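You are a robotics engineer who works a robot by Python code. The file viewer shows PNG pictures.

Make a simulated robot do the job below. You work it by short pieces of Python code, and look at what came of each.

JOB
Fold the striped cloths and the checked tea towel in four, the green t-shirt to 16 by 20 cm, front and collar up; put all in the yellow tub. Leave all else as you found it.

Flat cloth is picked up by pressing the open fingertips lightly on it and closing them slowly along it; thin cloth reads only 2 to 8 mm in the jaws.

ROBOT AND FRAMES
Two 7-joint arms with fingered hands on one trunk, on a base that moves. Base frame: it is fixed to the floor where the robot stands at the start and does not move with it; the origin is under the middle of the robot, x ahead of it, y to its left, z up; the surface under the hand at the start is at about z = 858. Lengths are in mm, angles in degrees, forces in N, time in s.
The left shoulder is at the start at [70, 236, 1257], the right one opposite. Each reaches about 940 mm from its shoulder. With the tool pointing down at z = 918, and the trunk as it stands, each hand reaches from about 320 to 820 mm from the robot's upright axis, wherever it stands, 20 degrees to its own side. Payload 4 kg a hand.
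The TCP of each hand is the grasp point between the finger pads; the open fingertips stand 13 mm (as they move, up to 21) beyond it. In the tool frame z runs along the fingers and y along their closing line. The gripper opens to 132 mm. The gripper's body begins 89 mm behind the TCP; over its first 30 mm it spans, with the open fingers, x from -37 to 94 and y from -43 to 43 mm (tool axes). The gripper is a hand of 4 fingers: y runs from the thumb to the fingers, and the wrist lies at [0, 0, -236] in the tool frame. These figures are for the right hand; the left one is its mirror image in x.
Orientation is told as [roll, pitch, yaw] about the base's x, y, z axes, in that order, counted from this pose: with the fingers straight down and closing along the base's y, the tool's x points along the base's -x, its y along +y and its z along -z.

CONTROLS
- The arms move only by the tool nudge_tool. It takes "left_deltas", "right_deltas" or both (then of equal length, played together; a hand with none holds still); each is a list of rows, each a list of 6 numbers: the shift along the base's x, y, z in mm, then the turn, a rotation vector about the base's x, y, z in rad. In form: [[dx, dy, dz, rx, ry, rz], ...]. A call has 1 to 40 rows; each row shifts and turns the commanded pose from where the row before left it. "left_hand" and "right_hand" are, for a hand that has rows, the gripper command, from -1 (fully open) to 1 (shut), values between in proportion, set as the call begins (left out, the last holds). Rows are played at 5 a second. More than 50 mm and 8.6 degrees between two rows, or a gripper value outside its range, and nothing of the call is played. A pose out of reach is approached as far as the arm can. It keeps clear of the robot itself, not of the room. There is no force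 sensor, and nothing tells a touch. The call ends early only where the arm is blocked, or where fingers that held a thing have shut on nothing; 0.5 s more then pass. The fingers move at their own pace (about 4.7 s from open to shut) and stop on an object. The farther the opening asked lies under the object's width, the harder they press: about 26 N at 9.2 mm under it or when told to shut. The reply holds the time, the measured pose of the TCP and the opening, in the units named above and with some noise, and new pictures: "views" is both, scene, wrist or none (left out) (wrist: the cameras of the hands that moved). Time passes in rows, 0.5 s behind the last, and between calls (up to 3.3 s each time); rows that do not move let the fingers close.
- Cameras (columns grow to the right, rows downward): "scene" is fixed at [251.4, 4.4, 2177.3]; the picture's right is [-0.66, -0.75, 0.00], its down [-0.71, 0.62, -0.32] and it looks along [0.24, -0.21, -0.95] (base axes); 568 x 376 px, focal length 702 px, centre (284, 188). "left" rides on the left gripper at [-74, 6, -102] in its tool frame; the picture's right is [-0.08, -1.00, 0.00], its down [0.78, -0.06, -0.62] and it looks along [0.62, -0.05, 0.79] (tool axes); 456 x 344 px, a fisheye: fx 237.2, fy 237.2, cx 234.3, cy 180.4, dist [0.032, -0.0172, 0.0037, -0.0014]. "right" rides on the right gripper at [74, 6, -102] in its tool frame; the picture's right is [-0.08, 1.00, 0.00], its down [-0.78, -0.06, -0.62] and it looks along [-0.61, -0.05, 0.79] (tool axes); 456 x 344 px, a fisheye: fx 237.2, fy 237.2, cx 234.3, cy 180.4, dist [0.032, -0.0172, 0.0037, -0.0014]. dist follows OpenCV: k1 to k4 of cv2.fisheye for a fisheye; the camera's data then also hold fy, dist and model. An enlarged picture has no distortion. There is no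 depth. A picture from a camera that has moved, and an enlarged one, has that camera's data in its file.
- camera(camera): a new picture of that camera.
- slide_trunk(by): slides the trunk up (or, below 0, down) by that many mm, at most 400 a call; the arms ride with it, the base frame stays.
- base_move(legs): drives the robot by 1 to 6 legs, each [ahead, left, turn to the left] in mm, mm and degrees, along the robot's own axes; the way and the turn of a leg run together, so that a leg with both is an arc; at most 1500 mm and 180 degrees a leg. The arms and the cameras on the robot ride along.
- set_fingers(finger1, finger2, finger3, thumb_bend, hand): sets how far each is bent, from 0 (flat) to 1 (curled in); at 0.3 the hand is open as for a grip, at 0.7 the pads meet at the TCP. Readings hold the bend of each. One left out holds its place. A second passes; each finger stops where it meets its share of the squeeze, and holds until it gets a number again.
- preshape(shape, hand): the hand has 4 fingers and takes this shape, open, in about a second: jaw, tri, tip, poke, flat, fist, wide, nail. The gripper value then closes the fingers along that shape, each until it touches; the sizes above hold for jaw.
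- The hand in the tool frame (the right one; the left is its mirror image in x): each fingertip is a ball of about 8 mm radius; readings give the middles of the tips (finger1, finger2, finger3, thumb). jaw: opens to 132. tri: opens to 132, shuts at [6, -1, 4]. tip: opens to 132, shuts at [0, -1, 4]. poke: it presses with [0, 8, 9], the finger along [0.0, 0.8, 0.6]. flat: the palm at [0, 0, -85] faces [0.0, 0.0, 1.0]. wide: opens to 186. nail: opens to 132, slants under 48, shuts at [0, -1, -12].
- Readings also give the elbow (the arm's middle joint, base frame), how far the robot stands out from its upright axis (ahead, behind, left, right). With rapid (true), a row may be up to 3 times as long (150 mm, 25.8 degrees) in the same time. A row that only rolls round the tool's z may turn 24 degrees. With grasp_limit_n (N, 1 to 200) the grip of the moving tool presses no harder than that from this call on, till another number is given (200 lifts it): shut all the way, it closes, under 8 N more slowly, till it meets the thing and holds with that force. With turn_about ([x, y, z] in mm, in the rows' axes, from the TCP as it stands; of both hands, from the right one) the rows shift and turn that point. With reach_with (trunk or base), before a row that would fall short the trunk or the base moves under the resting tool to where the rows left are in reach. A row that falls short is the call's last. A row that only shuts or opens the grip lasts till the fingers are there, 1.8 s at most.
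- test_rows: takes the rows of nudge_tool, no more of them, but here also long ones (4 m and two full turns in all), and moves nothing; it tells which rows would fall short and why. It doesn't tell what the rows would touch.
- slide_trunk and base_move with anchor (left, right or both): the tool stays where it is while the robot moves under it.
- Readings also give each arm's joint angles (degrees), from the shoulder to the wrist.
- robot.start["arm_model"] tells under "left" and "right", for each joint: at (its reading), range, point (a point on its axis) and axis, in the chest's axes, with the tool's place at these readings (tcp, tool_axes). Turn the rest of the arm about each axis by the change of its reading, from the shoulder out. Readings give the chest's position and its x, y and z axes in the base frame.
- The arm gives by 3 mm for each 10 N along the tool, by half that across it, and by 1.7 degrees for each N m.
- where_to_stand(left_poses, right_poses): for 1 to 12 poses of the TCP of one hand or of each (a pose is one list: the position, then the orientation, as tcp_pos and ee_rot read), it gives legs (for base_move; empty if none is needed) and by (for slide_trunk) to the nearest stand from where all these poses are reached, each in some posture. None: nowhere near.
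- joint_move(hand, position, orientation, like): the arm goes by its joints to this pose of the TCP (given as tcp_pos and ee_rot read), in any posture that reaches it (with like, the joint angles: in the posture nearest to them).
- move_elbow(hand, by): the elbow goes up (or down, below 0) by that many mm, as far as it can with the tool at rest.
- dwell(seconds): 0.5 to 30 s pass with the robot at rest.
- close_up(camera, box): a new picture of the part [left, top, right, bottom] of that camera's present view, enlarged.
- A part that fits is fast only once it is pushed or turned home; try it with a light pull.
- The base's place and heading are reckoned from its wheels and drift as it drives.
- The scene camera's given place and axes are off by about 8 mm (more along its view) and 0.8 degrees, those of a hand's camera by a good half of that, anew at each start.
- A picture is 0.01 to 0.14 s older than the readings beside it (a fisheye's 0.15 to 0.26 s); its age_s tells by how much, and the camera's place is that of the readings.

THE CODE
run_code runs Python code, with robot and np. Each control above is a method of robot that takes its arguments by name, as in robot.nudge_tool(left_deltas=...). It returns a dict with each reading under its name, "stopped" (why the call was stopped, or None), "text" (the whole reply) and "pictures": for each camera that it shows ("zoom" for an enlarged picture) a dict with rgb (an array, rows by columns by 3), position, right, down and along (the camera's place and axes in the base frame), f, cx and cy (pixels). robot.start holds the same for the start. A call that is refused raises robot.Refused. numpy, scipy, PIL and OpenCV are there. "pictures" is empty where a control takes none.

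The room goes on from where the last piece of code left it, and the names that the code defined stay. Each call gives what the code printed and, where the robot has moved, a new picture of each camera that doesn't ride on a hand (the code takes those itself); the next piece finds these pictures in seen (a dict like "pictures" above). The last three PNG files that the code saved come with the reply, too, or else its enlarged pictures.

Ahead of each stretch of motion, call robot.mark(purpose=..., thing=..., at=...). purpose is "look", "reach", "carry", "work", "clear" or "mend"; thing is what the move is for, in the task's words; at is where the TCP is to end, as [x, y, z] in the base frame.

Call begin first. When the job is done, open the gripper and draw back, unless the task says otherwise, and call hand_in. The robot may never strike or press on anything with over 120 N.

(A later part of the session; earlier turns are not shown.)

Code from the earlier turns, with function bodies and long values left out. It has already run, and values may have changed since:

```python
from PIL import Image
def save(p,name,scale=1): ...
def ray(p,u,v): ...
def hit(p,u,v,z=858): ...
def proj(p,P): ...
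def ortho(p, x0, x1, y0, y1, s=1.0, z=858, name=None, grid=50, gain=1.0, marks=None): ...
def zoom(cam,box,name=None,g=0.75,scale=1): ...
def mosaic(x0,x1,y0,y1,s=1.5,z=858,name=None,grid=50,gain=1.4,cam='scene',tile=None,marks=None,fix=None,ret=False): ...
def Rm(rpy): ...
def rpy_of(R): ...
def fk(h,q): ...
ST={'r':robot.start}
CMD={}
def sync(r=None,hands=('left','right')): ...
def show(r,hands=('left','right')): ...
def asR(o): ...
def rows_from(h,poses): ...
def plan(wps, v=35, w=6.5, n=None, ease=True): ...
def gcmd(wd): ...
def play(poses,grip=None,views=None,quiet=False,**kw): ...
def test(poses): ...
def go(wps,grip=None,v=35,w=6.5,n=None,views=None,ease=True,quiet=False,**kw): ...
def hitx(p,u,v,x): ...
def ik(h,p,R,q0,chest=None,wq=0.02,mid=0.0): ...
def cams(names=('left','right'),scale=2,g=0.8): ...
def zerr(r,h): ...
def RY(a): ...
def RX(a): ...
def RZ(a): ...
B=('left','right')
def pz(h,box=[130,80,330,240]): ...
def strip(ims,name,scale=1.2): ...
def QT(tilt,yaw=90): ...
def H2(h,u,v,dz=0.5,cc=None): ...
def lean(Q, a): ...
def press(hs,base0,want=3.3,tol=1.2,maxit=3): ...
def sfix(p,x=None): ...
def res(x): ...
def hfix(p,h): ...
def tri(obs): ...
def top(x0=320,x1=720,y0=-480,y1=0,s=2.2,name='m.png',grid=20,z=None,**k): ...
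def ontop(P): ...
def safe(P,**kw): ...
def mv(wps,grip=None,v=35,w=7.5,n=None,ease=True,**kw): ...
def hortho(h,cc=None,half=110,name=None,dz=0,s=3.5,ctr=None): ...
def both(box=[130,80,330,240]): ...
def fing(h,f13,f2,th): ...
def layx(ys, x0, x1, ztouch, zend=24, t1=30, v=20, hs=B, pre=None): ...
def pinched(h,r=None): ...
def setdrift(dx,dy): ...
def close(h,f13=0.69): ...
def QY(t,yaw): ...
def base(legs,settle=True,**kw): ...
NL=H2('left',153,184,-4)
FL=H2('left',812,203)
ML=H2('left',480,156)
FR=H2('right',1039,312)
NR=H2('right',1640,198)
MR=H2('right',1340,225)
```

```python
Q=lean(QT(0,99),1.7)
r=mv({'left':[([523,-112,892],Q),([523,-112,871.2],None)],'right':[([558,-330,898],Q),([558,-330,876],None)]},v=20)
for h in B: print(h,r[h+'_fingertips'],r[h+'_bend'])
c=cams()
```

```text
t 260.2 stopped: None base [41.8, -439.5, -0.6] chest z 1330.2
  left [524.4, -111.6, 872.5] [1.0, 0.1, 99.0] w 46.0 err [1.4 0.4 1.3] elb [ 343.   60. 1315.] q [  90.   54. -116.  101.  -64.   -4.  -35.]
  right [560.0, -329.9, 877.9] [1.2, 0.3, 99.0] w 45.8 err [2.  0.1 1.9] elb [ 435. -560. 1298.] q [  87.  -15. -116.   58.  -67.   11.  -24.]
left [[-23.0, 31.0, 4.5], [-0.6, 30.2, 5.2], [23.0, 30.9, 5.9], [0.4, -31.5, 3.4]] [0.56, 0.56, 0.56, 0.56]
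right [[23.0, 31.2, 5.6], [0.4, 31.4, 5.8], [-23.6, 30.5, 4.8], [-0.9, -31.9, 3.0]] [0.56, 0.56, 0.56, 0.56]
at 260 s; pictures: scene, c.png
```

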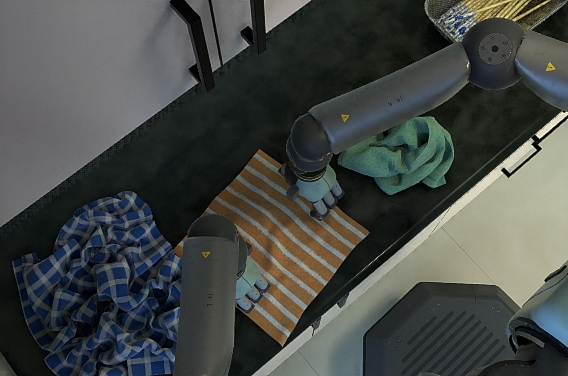

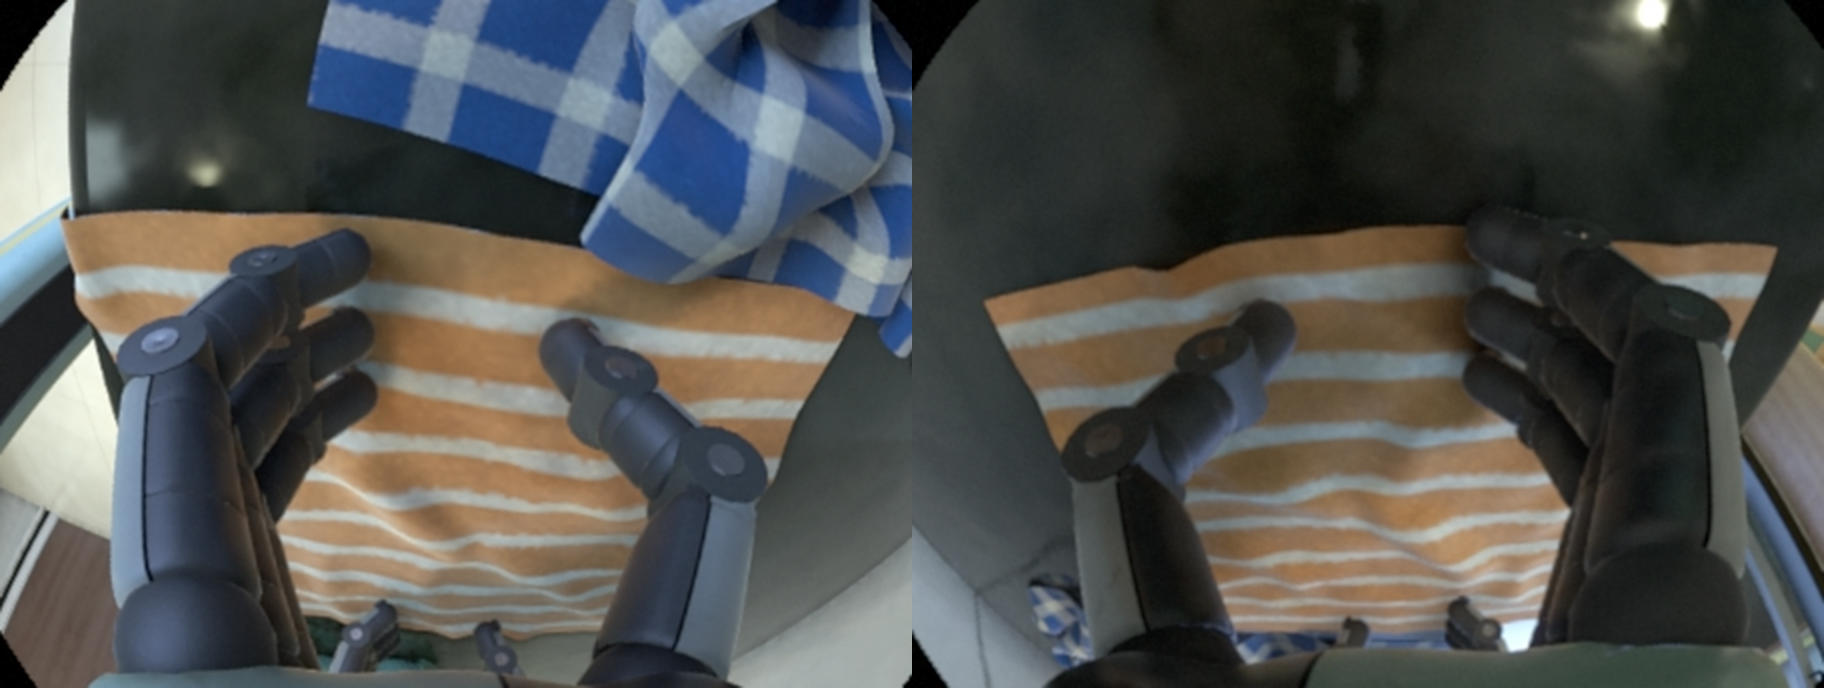

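```python
robot.mark(purpose="work",thing="orange striped cloth: first fold",at=[470,-125,883])
close('left');close('right')
c=cams()
```

```text
left 261.5 None [[-23.4, 9.6, 4.9], [0.7, 10.2, 3.7], [23.4, 10.5, 5.4], [0.0, -5.2, 1.6]] [0.69, 0.69, 0.69, 0.71] zerr 0.8
right 262.5 None [[22.6, 10.4, 5.4], [0.7, 10.9, 5.0], [-23.2, 9.6, 4.9], [-0.4, -6.2, 0.9]] [0.69, 0.69, 0.69, 0.71] zerr 1.5
at 263 s; pictures: scene, c.png
```

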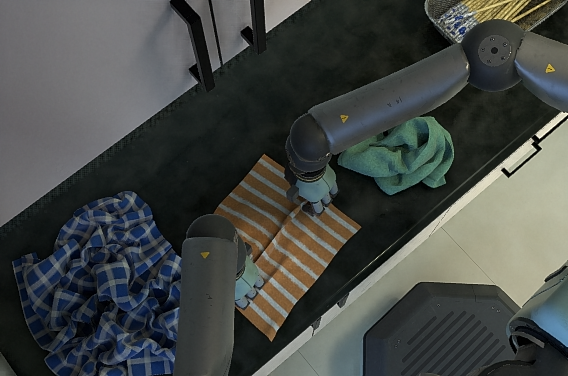

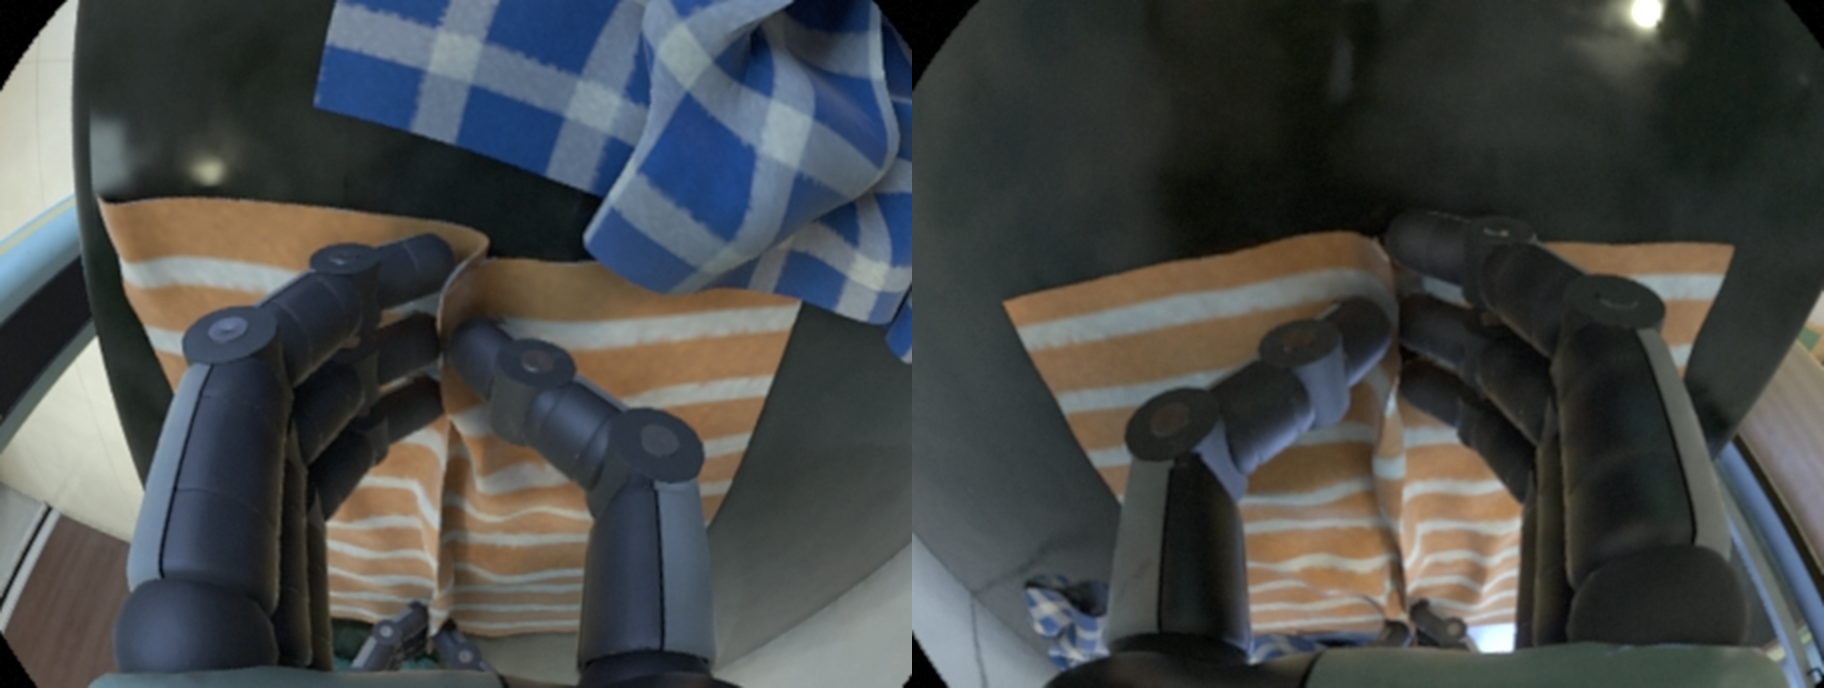

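```python
setdrift(12,-27)
r=mv({'left':[([526,-113,900],None),([570,-128,985],QT(0,94)),([615,-137,1022],QT(0,90))],'right':[([560,-331,906],None),([586,-349,992],QT(0,94)),([617,-359,1029],QT(0,90))]},v=24)
c=cams()
```

```text
t 265.7 stopped: None base [41.8, -439.5, -0.6] chest z 1329.2
  left [615.8, -136.4, 1020.7] [-0.1, 0.1, 90.1] w 13.7 err [ 0.8  0.6 -1.3] elb [ 377.   13. 1405.] q [ 109.   44. -119.   91.  -74.   13.  -43.]
  right [617.8, -358.3, 1027.7] [0.2, 0.2, 90.3] w 13.4 err [ 0.8  0.7 -1.3] elb [ 436. -583. 1399.] q [ 104.  -11. -114.   60.  -73.   25.  -19.]
at 266 s; pictures: scene, c.png
```

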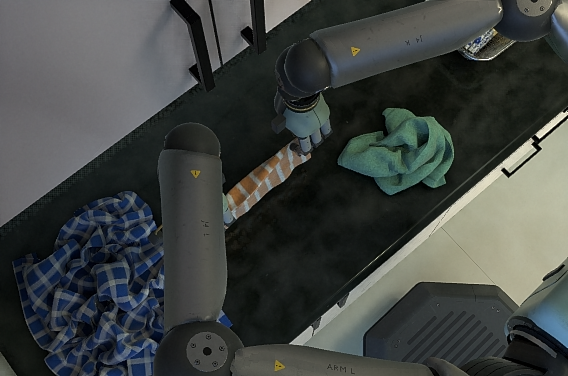

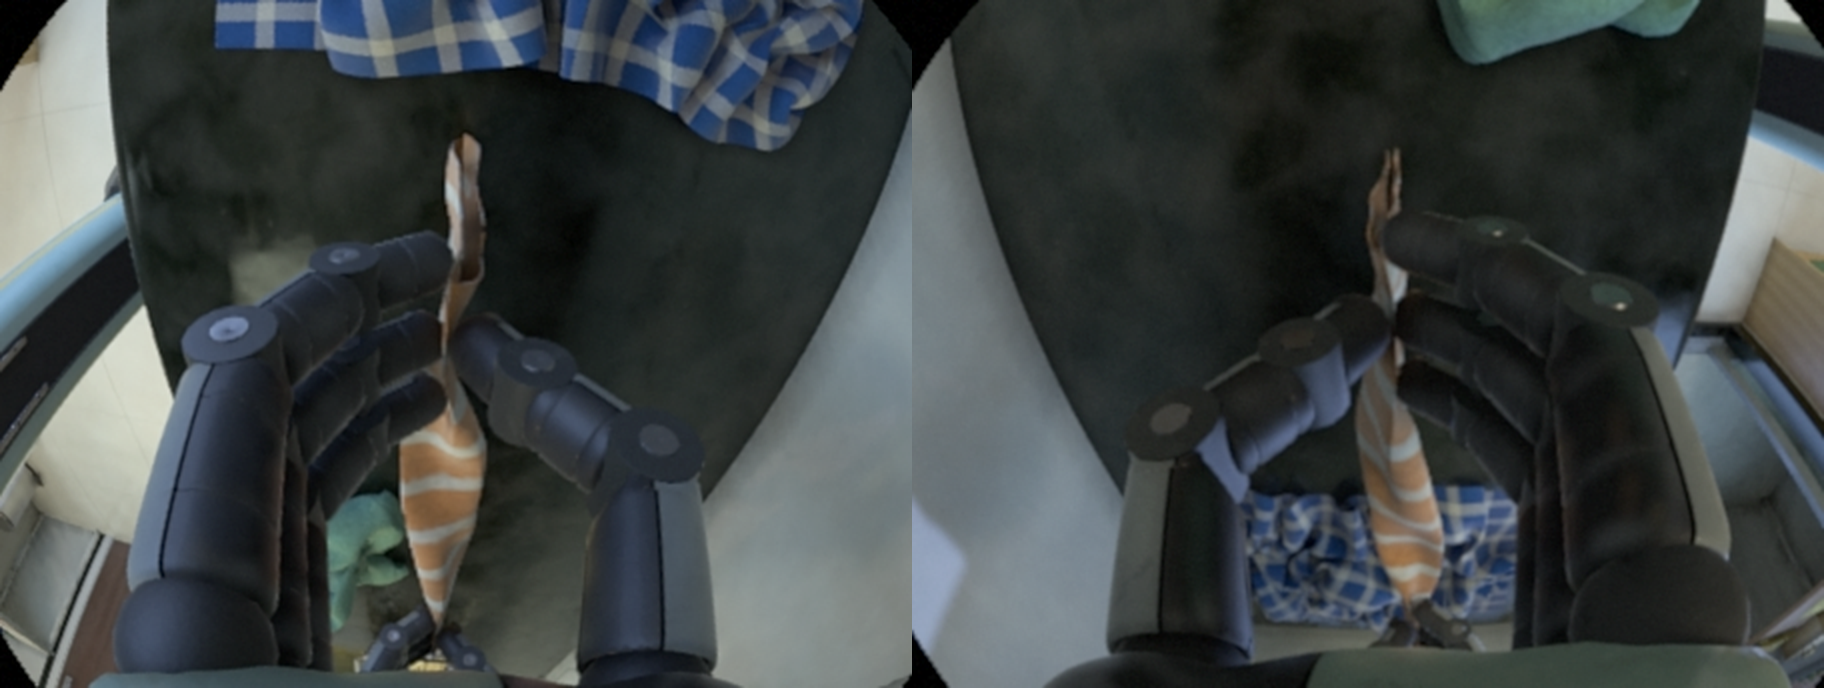

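```python
W=layx({'left':-110,'right':-332},590,462,987)
for h in B:
    W[h][0]=(W[h][0][0]+[-6,0,0],W[h][0][1])
r=mv(W,v=20)
c=cams()
```

```text
t 269.7 stopped: None base [41.8, -439.5, -0.6] chest z 1329.8
  left [473.4, -136.1, 880.6] [-30.0, 0.3, 89.9] w 13.9 err [-0.6  0.9 -1.9] elb [ 236.  122. 1295.] q [  82.   74. -124.  131.  -29.  -48.  -58.]
  right [476.3, -358.6, 888.8] [-29.7, 0.1, 90.0] w 13.4 err [ 0.3  0.4 -0.7] elb [ 437. -561. 1325.] q [  92.  -15. -122.  103.  -72.  -32.   30.]
at 270 s; pictures: scene, c.png
```

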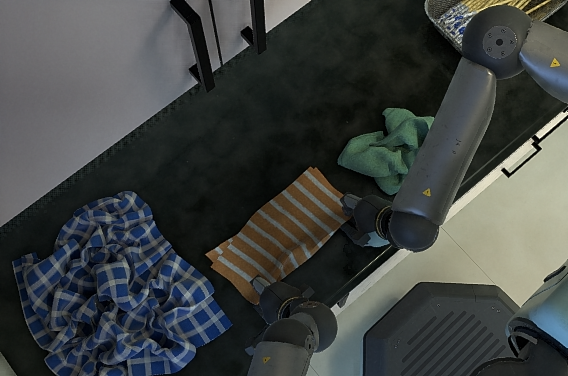

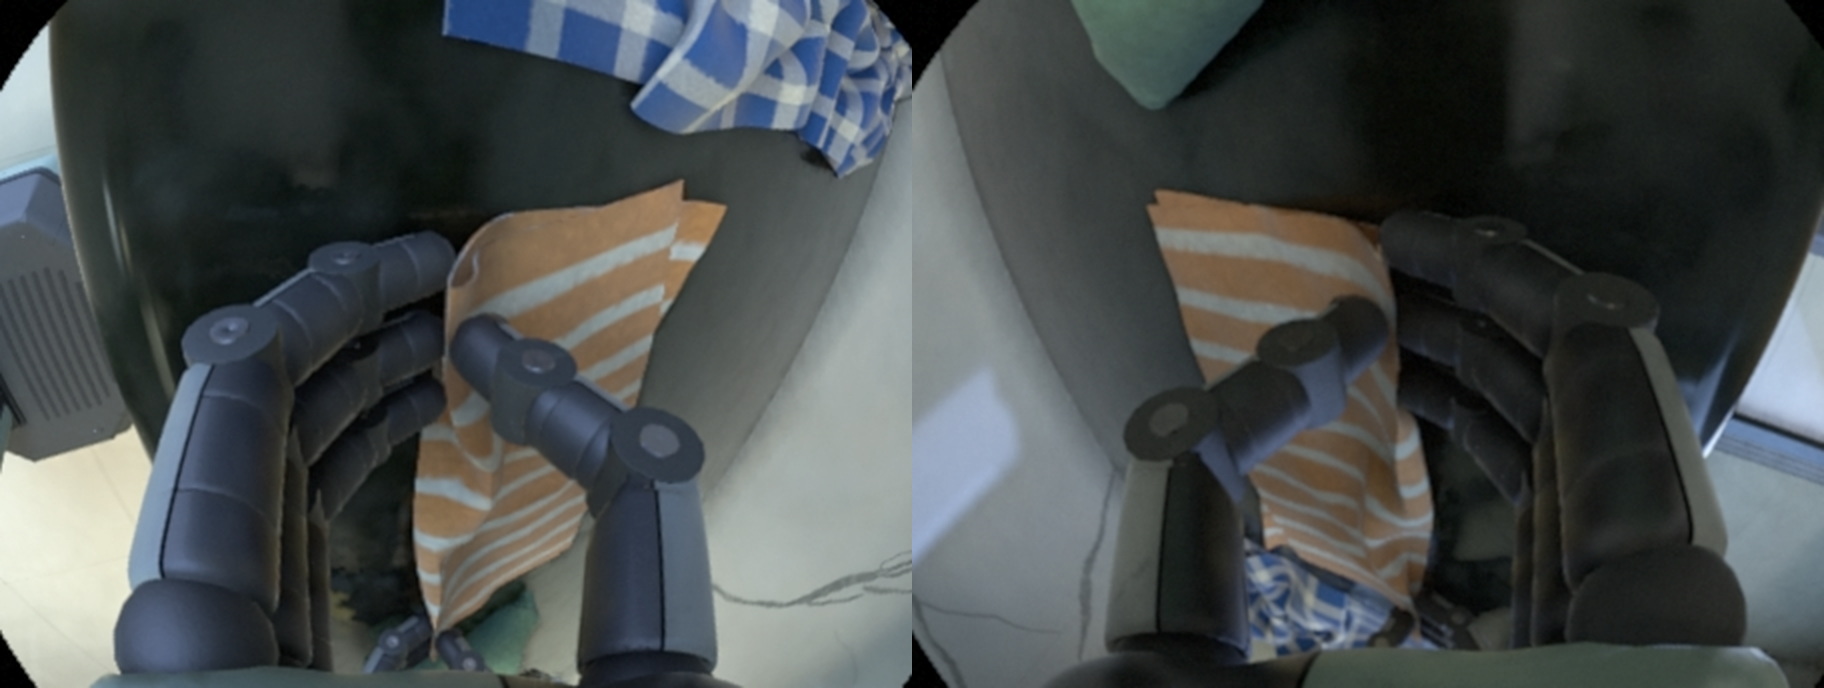

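```python
robot.mark(purpose="clear",thing="orange striped cloth",at=[450,-135,960])
r=robot.nudge_tool(left_deltas=[[0]*6]*2,right_deltas=[[0]*6]*2,left_hand=gcmd(34),right_hand=gcmd(34)); ST['r']=r
r=mv({h:[(CMD[h][0]+[-22,0,1],None),(CMD[h][0]+[-28,0,25],QT(24)),(CMD[h][0]+[-15,(30 if h=='left' else 0),85],QT(10))] for h in B},v=24)
top(400,700,-420,-20,2.6)
c=cams()
for by in (-440,-380,-330,-280):
    q=r['right_joint angles']
    for yaw in (120,150,180):
        q,e,el=ik('right',np.array([540,-248,878]),Rm([0,0,yaw]),q,chest=[44.7,by,1330])
    print(by,np.round(q),round(e,1))
```

```text
t 274.0 stopped: None base [41.8, -439.5, -0.6] chest z 1329.8
  left [458.3, -106.8, 966.3] [-10.1, 0.3, 89.9] w 33.2 err [-0.7  0.2 -1.2] elb [ 246.  120. 1340.] q [ 100.   73. -113.  131.  -72.  -15.  -34.]
  right [461.3, -358.6, 974.5] [-10.0, 0.1, 90.1] w 33.4 err [0.3 0.4 0. ] elb [ 445. -617. 1394.] q [ 103.   -5. -110.  105.  -70.   -3.   18.]
-440 [  72.  -23.  -88.   40.  -81.  -18. -119.] 11.7
-380 [  99.  -23. -138.   69.  -43.   25.  -81.] 0.0
-330 [ 103.  -17. -140.   79.  -38.   22.  -80.] 0.0
-280 [ 104.   -9. -139.   86.  -39.   17.  -83.] 0.0
at 274 s; pictures: scene, m.png, c.png
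```

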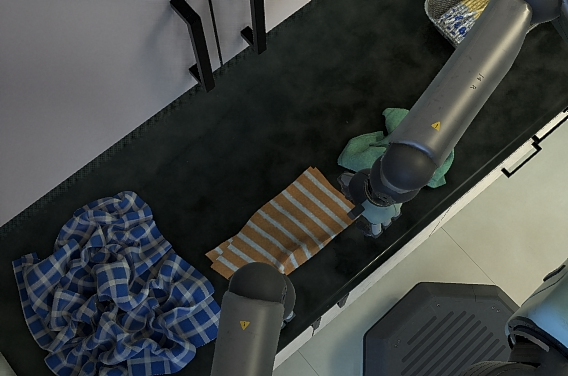

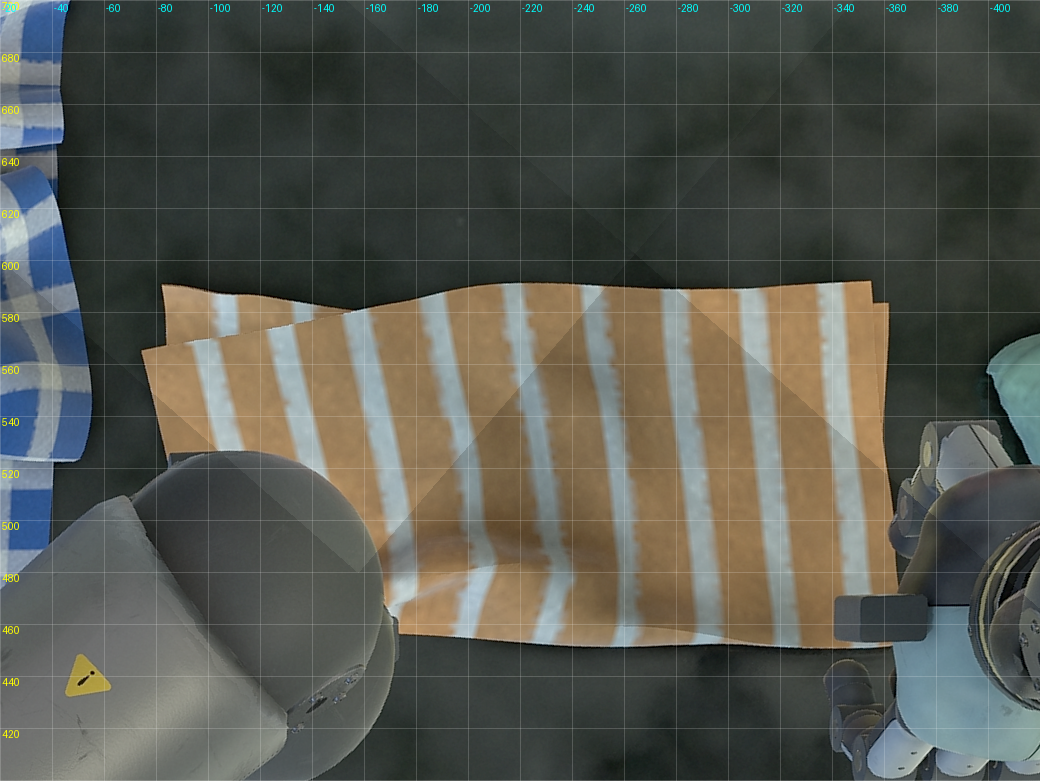

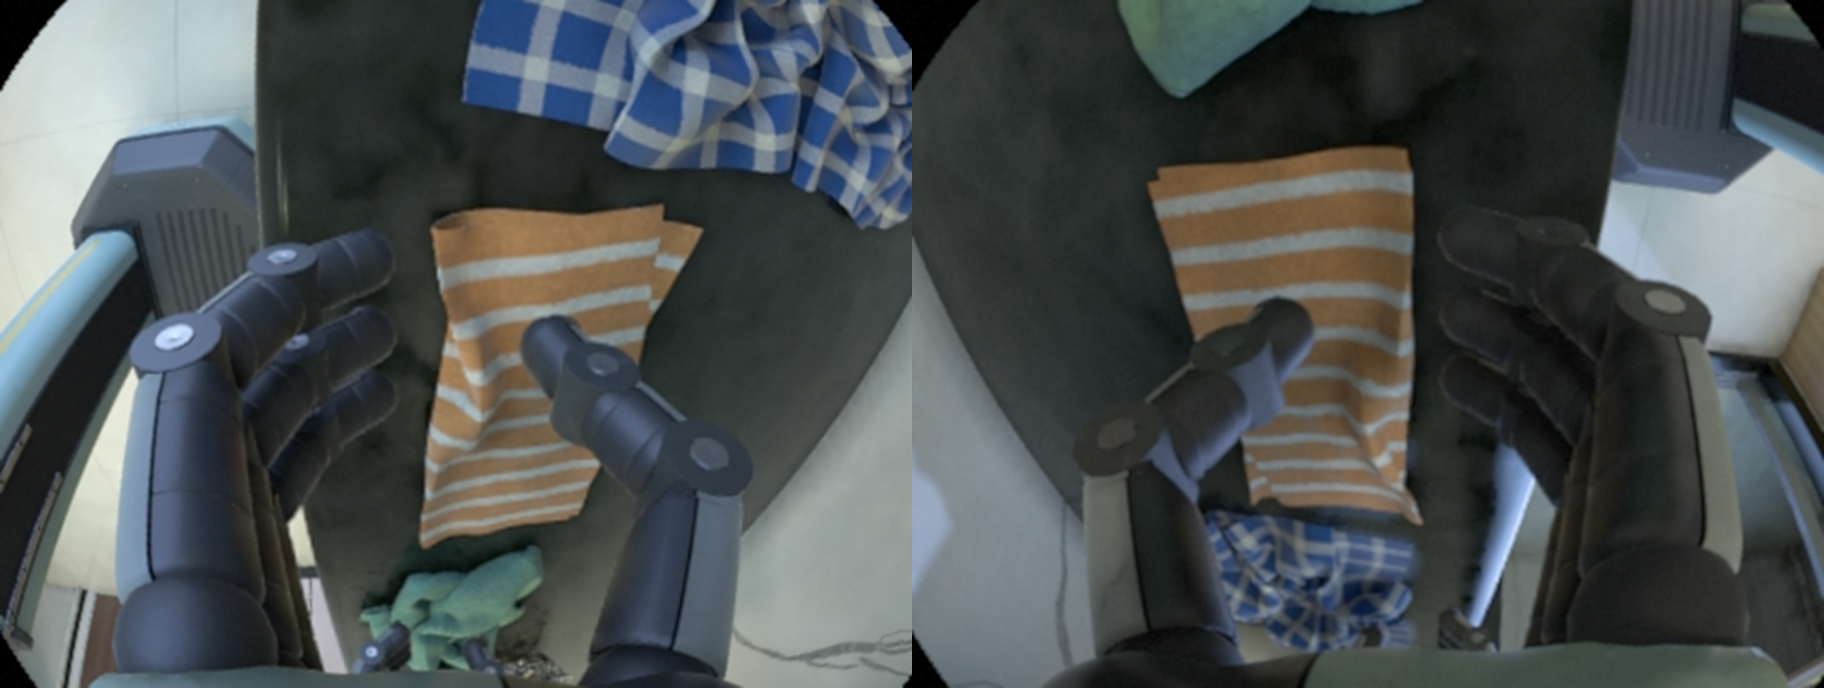

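```python
robot.mark(purpose="reach",thing="orange striped cloth, middle of the strip",at=[534,-248,878])
r=base([[0,115,0]])
r=mv({'right':[([520,-248,960],QT(3,150)),([534,-248,925],lean(QT(0,182),1.3))],'left':[([445,25,990],QT(5)),([440,30,1010],QT(0))]},grip={'right':70},v=30,w=8.2)
c=cams()
hortho('right',half=160,s=3)
top(400,700,-420,-20,2.6)
```

```text
t 275.9 stopped: None base [43.8, -320.9, -0.6] chest z 1329.6
  left [460.1, 9.0, 965.6] [-10.1, 0.4, 90.0] w 33.2 err [0. 0. 0.] elb [ 248.  235. 1339.] q [ 100.   73. -112.  131.  -72.  -15.  -34.]
  right [463.1, -242.9, 973.8] [-10.0, 0.1, 90.1] w 33.4 err [0. 0. 0.] elb [ 447. -502. 1394.] q [ 102.   -5. -110.  105.  -70.   -3.   18.]
t 279.9 stopped: None base [43.8, -321.1, -0.6] chest z 1327.4
  right [534.3, -247.9, 925.1] [1.3, -0.1, -178.2] w 70.1 err [0.3 0.1 0.1] elb [ 443. -478. 1382.] q [ 102.  -10. -124.   82.  -57.   17.  -90.]
  left [439.7, 30.3, 1010.0] [-0.1, -0.1, 90.0] w 33.2 err [-0.3  0.3  0. ] elb [ 246.  233. 1369.] q [ 115.   72. -119.  128.  -81.    2.  -35.]
at 280 s; pictures: scene, c.png, o_right.png, m.png
```

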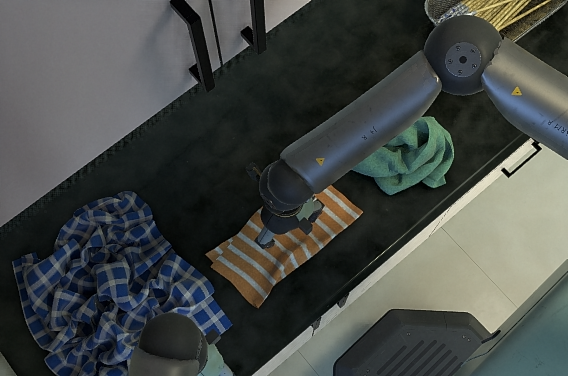

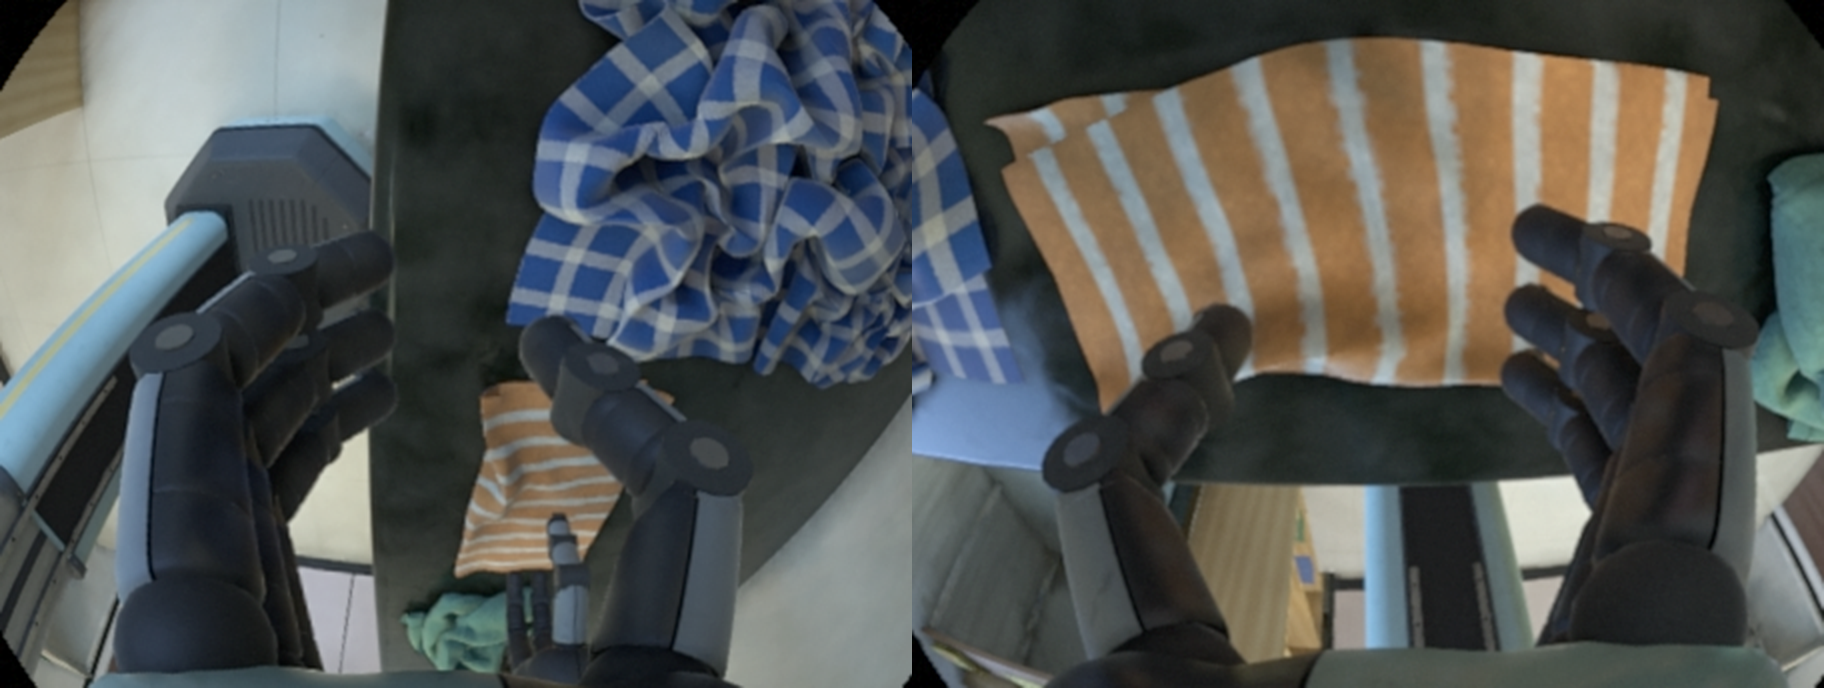

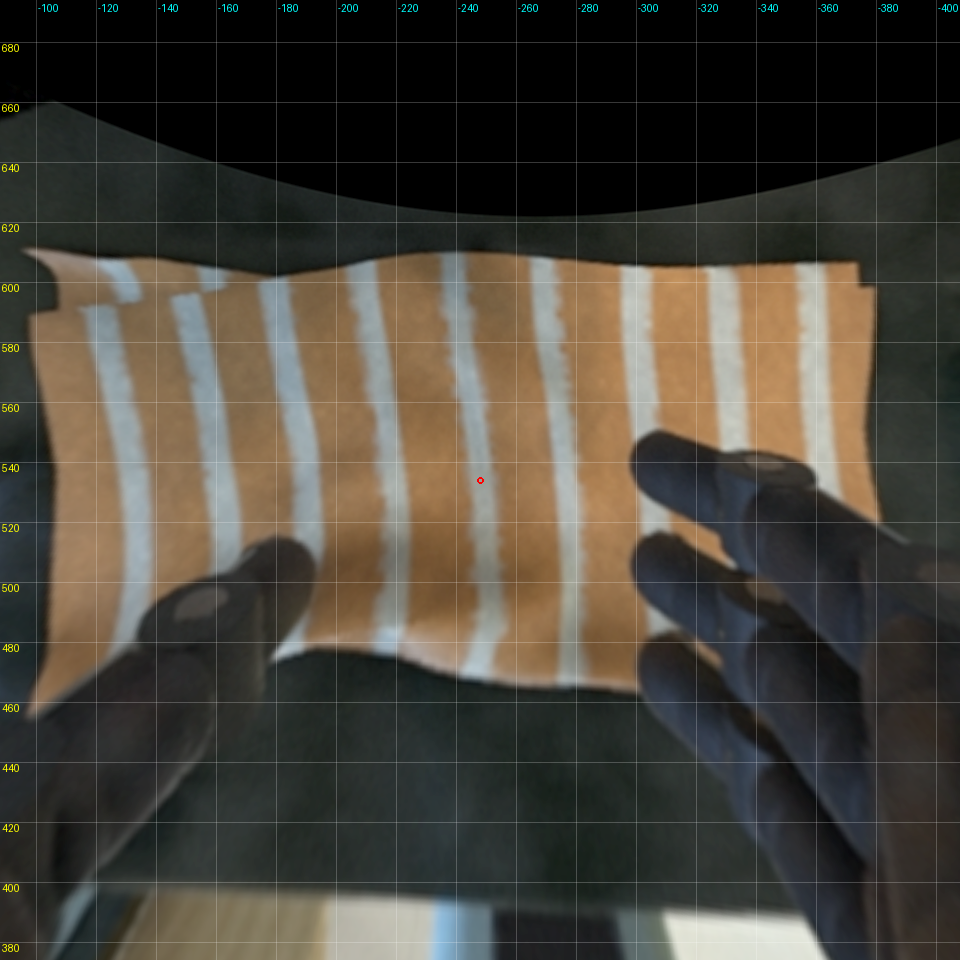

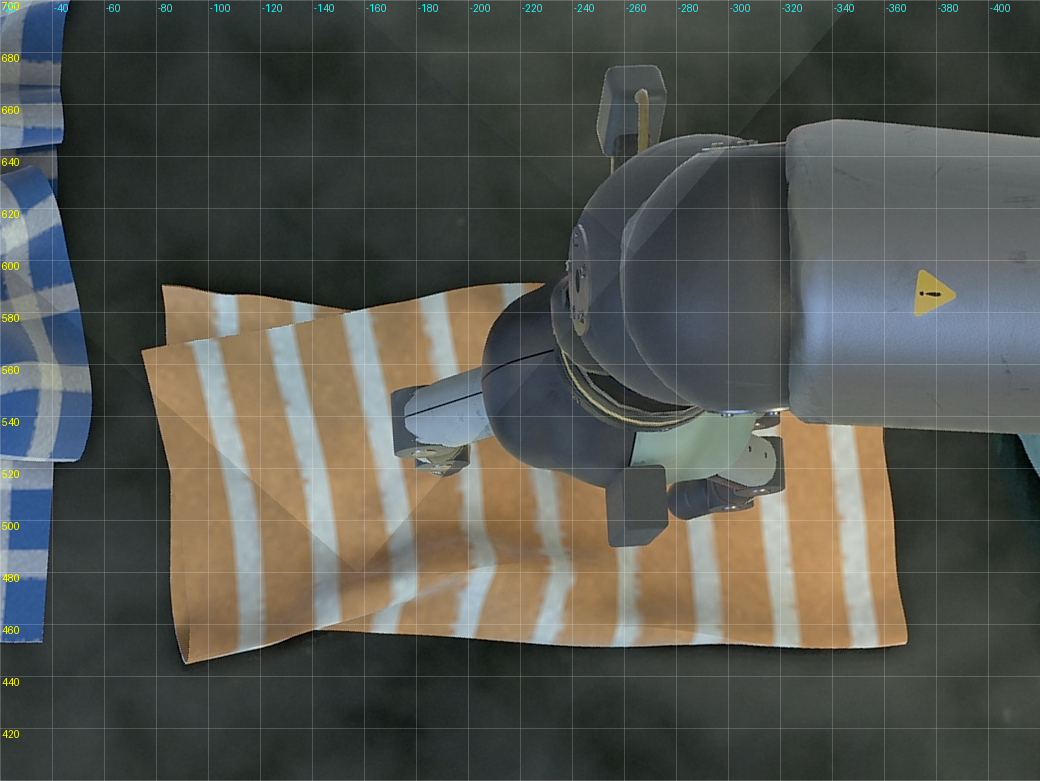

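```python
setdrift(13,-22)
r=mv({'right':[([537,-243,898],lean(QT(0,181.5),1.3)),([537,-243,875.3],None)]},v=20)
print(r['right_fingertips'])
press(['right'],{'right':0.1},want=2.8,tol=1.0)
robot.mark(purpose="work",thing="orange striped cloth: second fold",at=[537,-300,1100])
fing('right',.61,.61,.61)
c=cams(('right',))
```

```text
t 281.3 stopped: None base [43.8, -321.1, -0.6] chest z 1329.3
  right [537.0, -242.6, 878.0] [1.0, -0.2, -178.2] w 69.7 err [0.  0.4 2.7] elb [ 447. -474. 1329.] q [  93.  -10. -122.   74.  -60.   11.  -96.]
[[23.0, 43.7, 4.6], [0.2, 42.5, 6.3], [-23.5, 42.9, 5.3], [0.3, -44.5, 4.2]]
right 282.3 None [[23.4, 23.6, 6.0], [-0.5, 22.8, 5.7], [-22.9, 23.8, 4.9], [0.4, -26.8, 3.9]] [0.6, 0.61, 0.6, 0.6] zerr 3.2
at 282 s; pictures: scene, c.png
```

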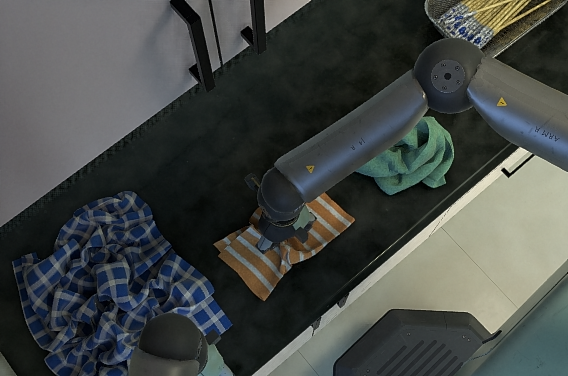

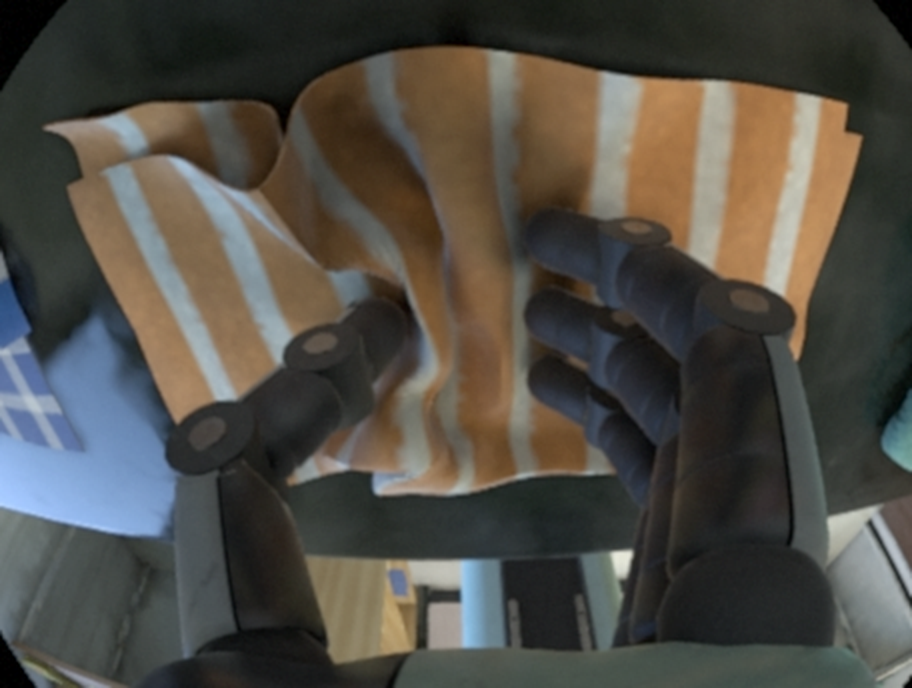

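```python
close('right',0.68)
c=cams(('right',)); Image.open('c.png').save('c0.png')
r=mv({'right':[([537,-243,905],None),([535,-255,985],QT(0,180)),([530,-275,1040],QT(0,170))]},v=24)
c=cams()
```

```text
right 283.4 None [[23.1, 10.7, 5.8], [0.5, 10.1, 5.3], [-23.0, 11.8, 4.7], [-0.2, -8.5, 2.2]] [0.68, 0.68, 0.68, 0.7] zerr 3.0
t 285.6 stopped: None base [43.8, -321.1, -0.6] chest z 1329.2
  right [530.2, -275.7, 1040.9] [0.0, 0.2, 170.1] w 15.3 err [ 0.2 -0.7  0.9] elb [ 442. -543. 1428.] q [ 108.    2. -108.   92.  -72.   17.  -81.]
at 286 s; pictures: scene, c0.png, c.png
```

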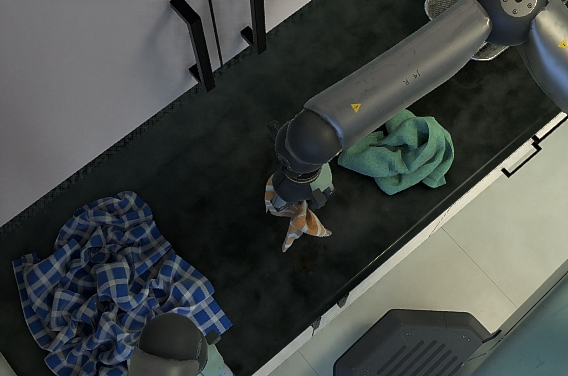

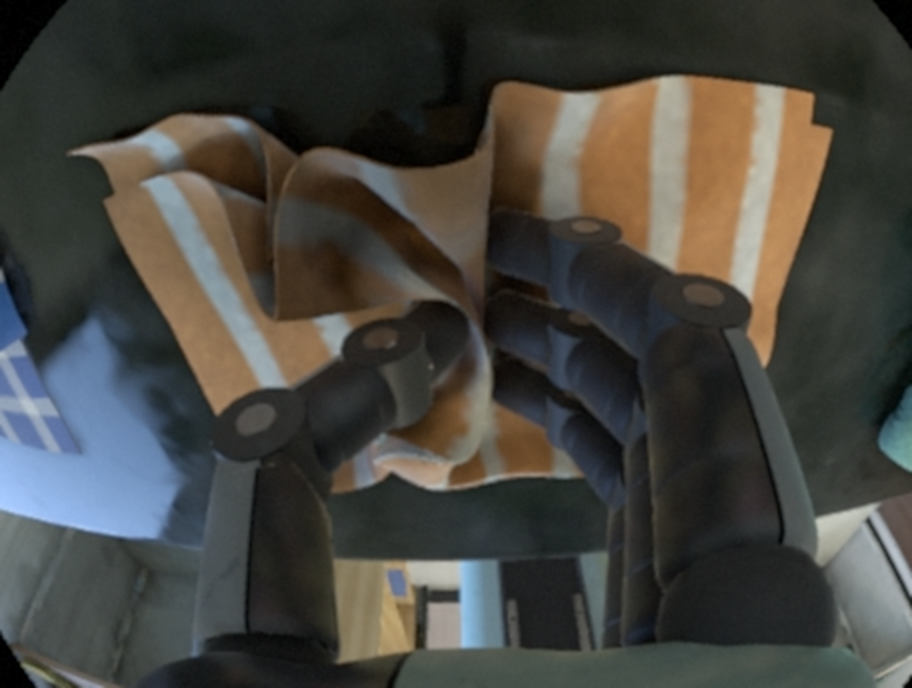

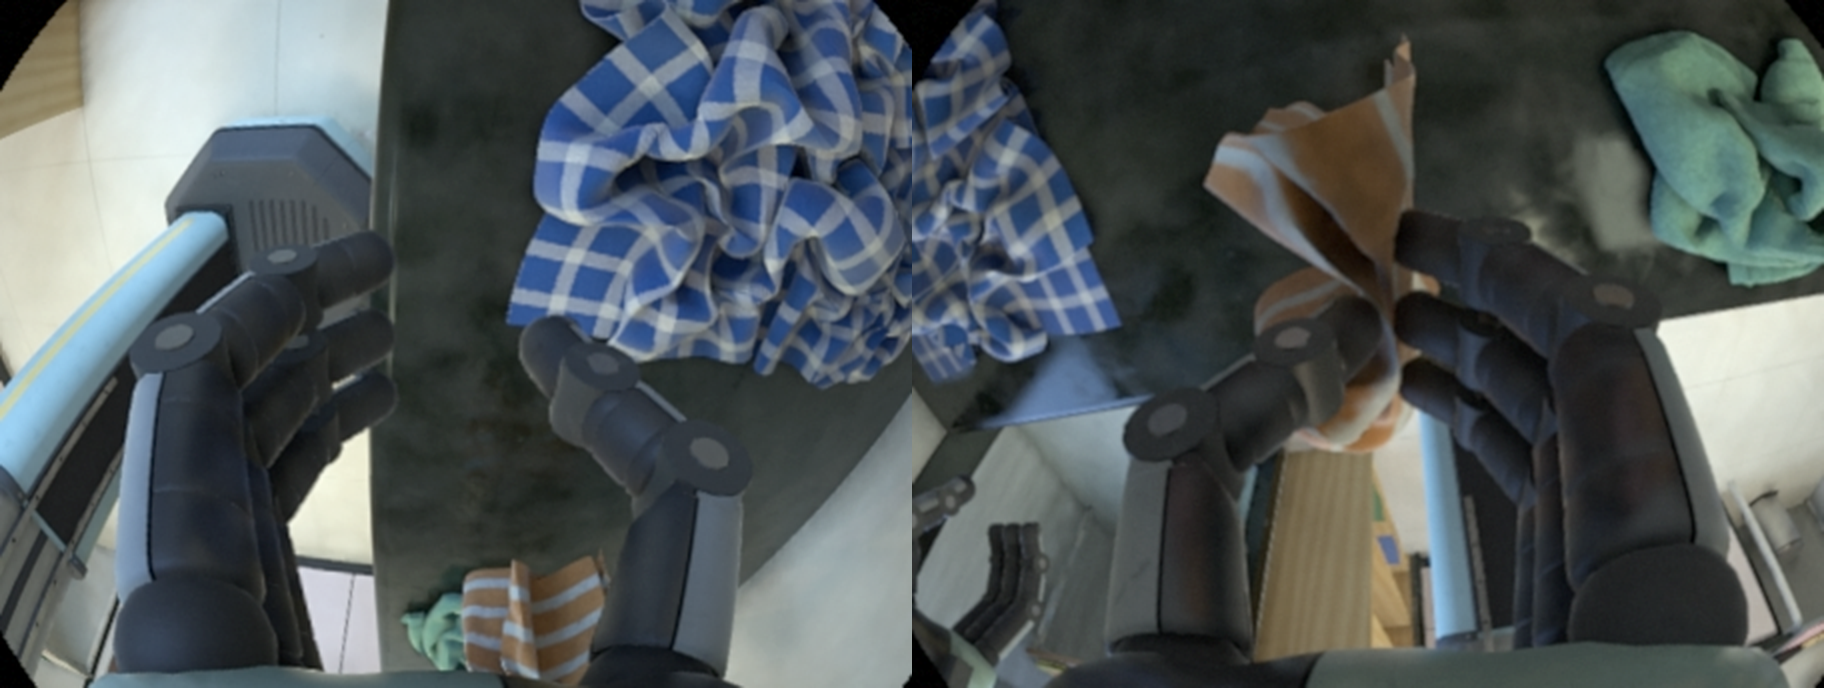

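```python
a=zoom('left',[215,262,325,344]);b=zoom('scene',[245,160,355,265]);d=zoom('right',[120,10,300,240])
ims=[Image.fromarray((255*(z['rgb']/255.)**0.75).astype(np.uint8)) for z in (a,b,d)]
ims=[i.resize((int(i.width*600/i.height),600),Image.LANCZOS) for i in ims]
I=Image.new('RGB',(sum(i.width for i in ims),600));x=0
for i in ims: I.paste(i,(x,0)); x+=i.width
I.save('z.png')
```

```text
at 288 s; pictures: none, as the robot has not moved
```

```python
I.save('z2.png'); import os; print(os.getcwd(), I.size)
```

```text
/workdir/runs/start0 (2106, 600)
at 288 s; pictures: none, as the robot has not moved
```

View /workdir/runs/start0/z2.png

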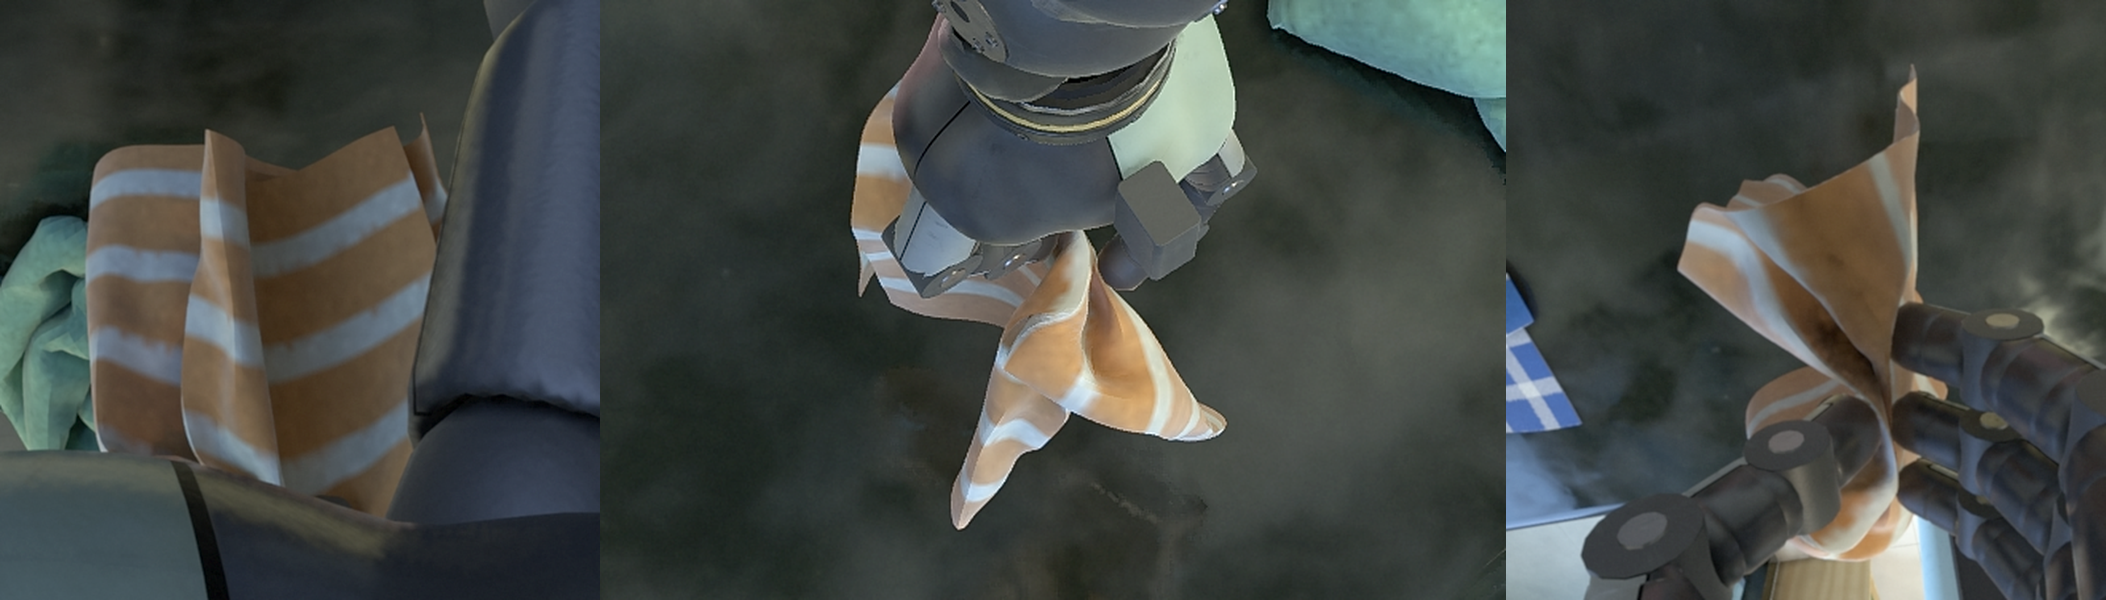

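```python
P=plan({'right':[([505,-320,1085],QT(0,140)),([490,-450,1105],QT(0,105)),([490,-590,1105],QT(0,90))]},v=30,w=7)
test(P)
q=ST['r']['right_joint angles']
for p,R in P['right'][1::3]:
    q,e,el=ik('right',p,R,q); print(np.round(p),np.round(q),round(e,1),np.round(el))
```

```text
every row is in reach
[ 522. -282. 1056.] [ 108.    5. -106.   95.  -74.   17.  -71.] 0.0 [ 445. -551. 1433.]
[ 506. -317. 1084.] [ 110.   11. -102.  103.  -77.   17.  -50.] 0.0 [ 440. -592. 1444.]
[ 494. -382. 1100.] [ 111.   23. -101.  112.  -80.   17.  -32.] 0.0 [ 424. -658. 1447.]
[ 490. -466. 1105.] [ 113.   36. -101.  119.  -83.   17.  -21.] 0.0 [ 390. -733. 1440.]
[ 490. -552. 1105.] [ 117.   49. -107.  121.  -84.   17.  -23.] 0.0 [ 340. -795. 1436.]
at 288 s; pictures: scene
```

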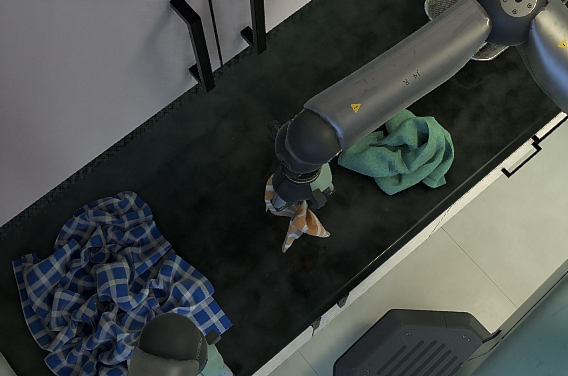

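```python
robot.mark(purpose="carry",thing="orange striped cloth to the yellow tub",at=[450,-1400,900])
r=mv({'right':[([505,-320,1085],QT(2,140)),([490,-450,1103],QT(4,105)),([490,-590,1103],QT(5,90))]},v=32,w=7)
r=base([[0,-805,0]])
c=cams()
```

```text
t 291.9 stopped: None base [43.8, -321.1, -0.6] chest z 1329.5
  right [490.0, -590.6, 1103.2] [-4.8, 0.1, 90.0] w 15.1 err [ 0.  -0.6  0.2] elb [ 296. -820. 1464.] q [ 129.   52. -122.  126.  -75.   14.  -21.]
t 296.5 stopped: None base [30.1, -1122.9, -1.5] chest z 1329.5
  left [431.9, -773.4, 1010.7] [-0.2, -0.1, 89.4] w 33.2 err [0. 0. 0.] elb [ 240. -569. 1370.] q [ 114.   72. -119.  128.  -81.    2.  -36.]
  right [476.5, -1394.1, 1103.8] [-5.1, 0.0, 89.5] w 15.1 err [0. 0. 0.] elb [  279. -1623.  1464.] q [ 129.   52. -122.  126.  -75.   14.  -21.]
at 297 s; pictures: scene, c.png
```

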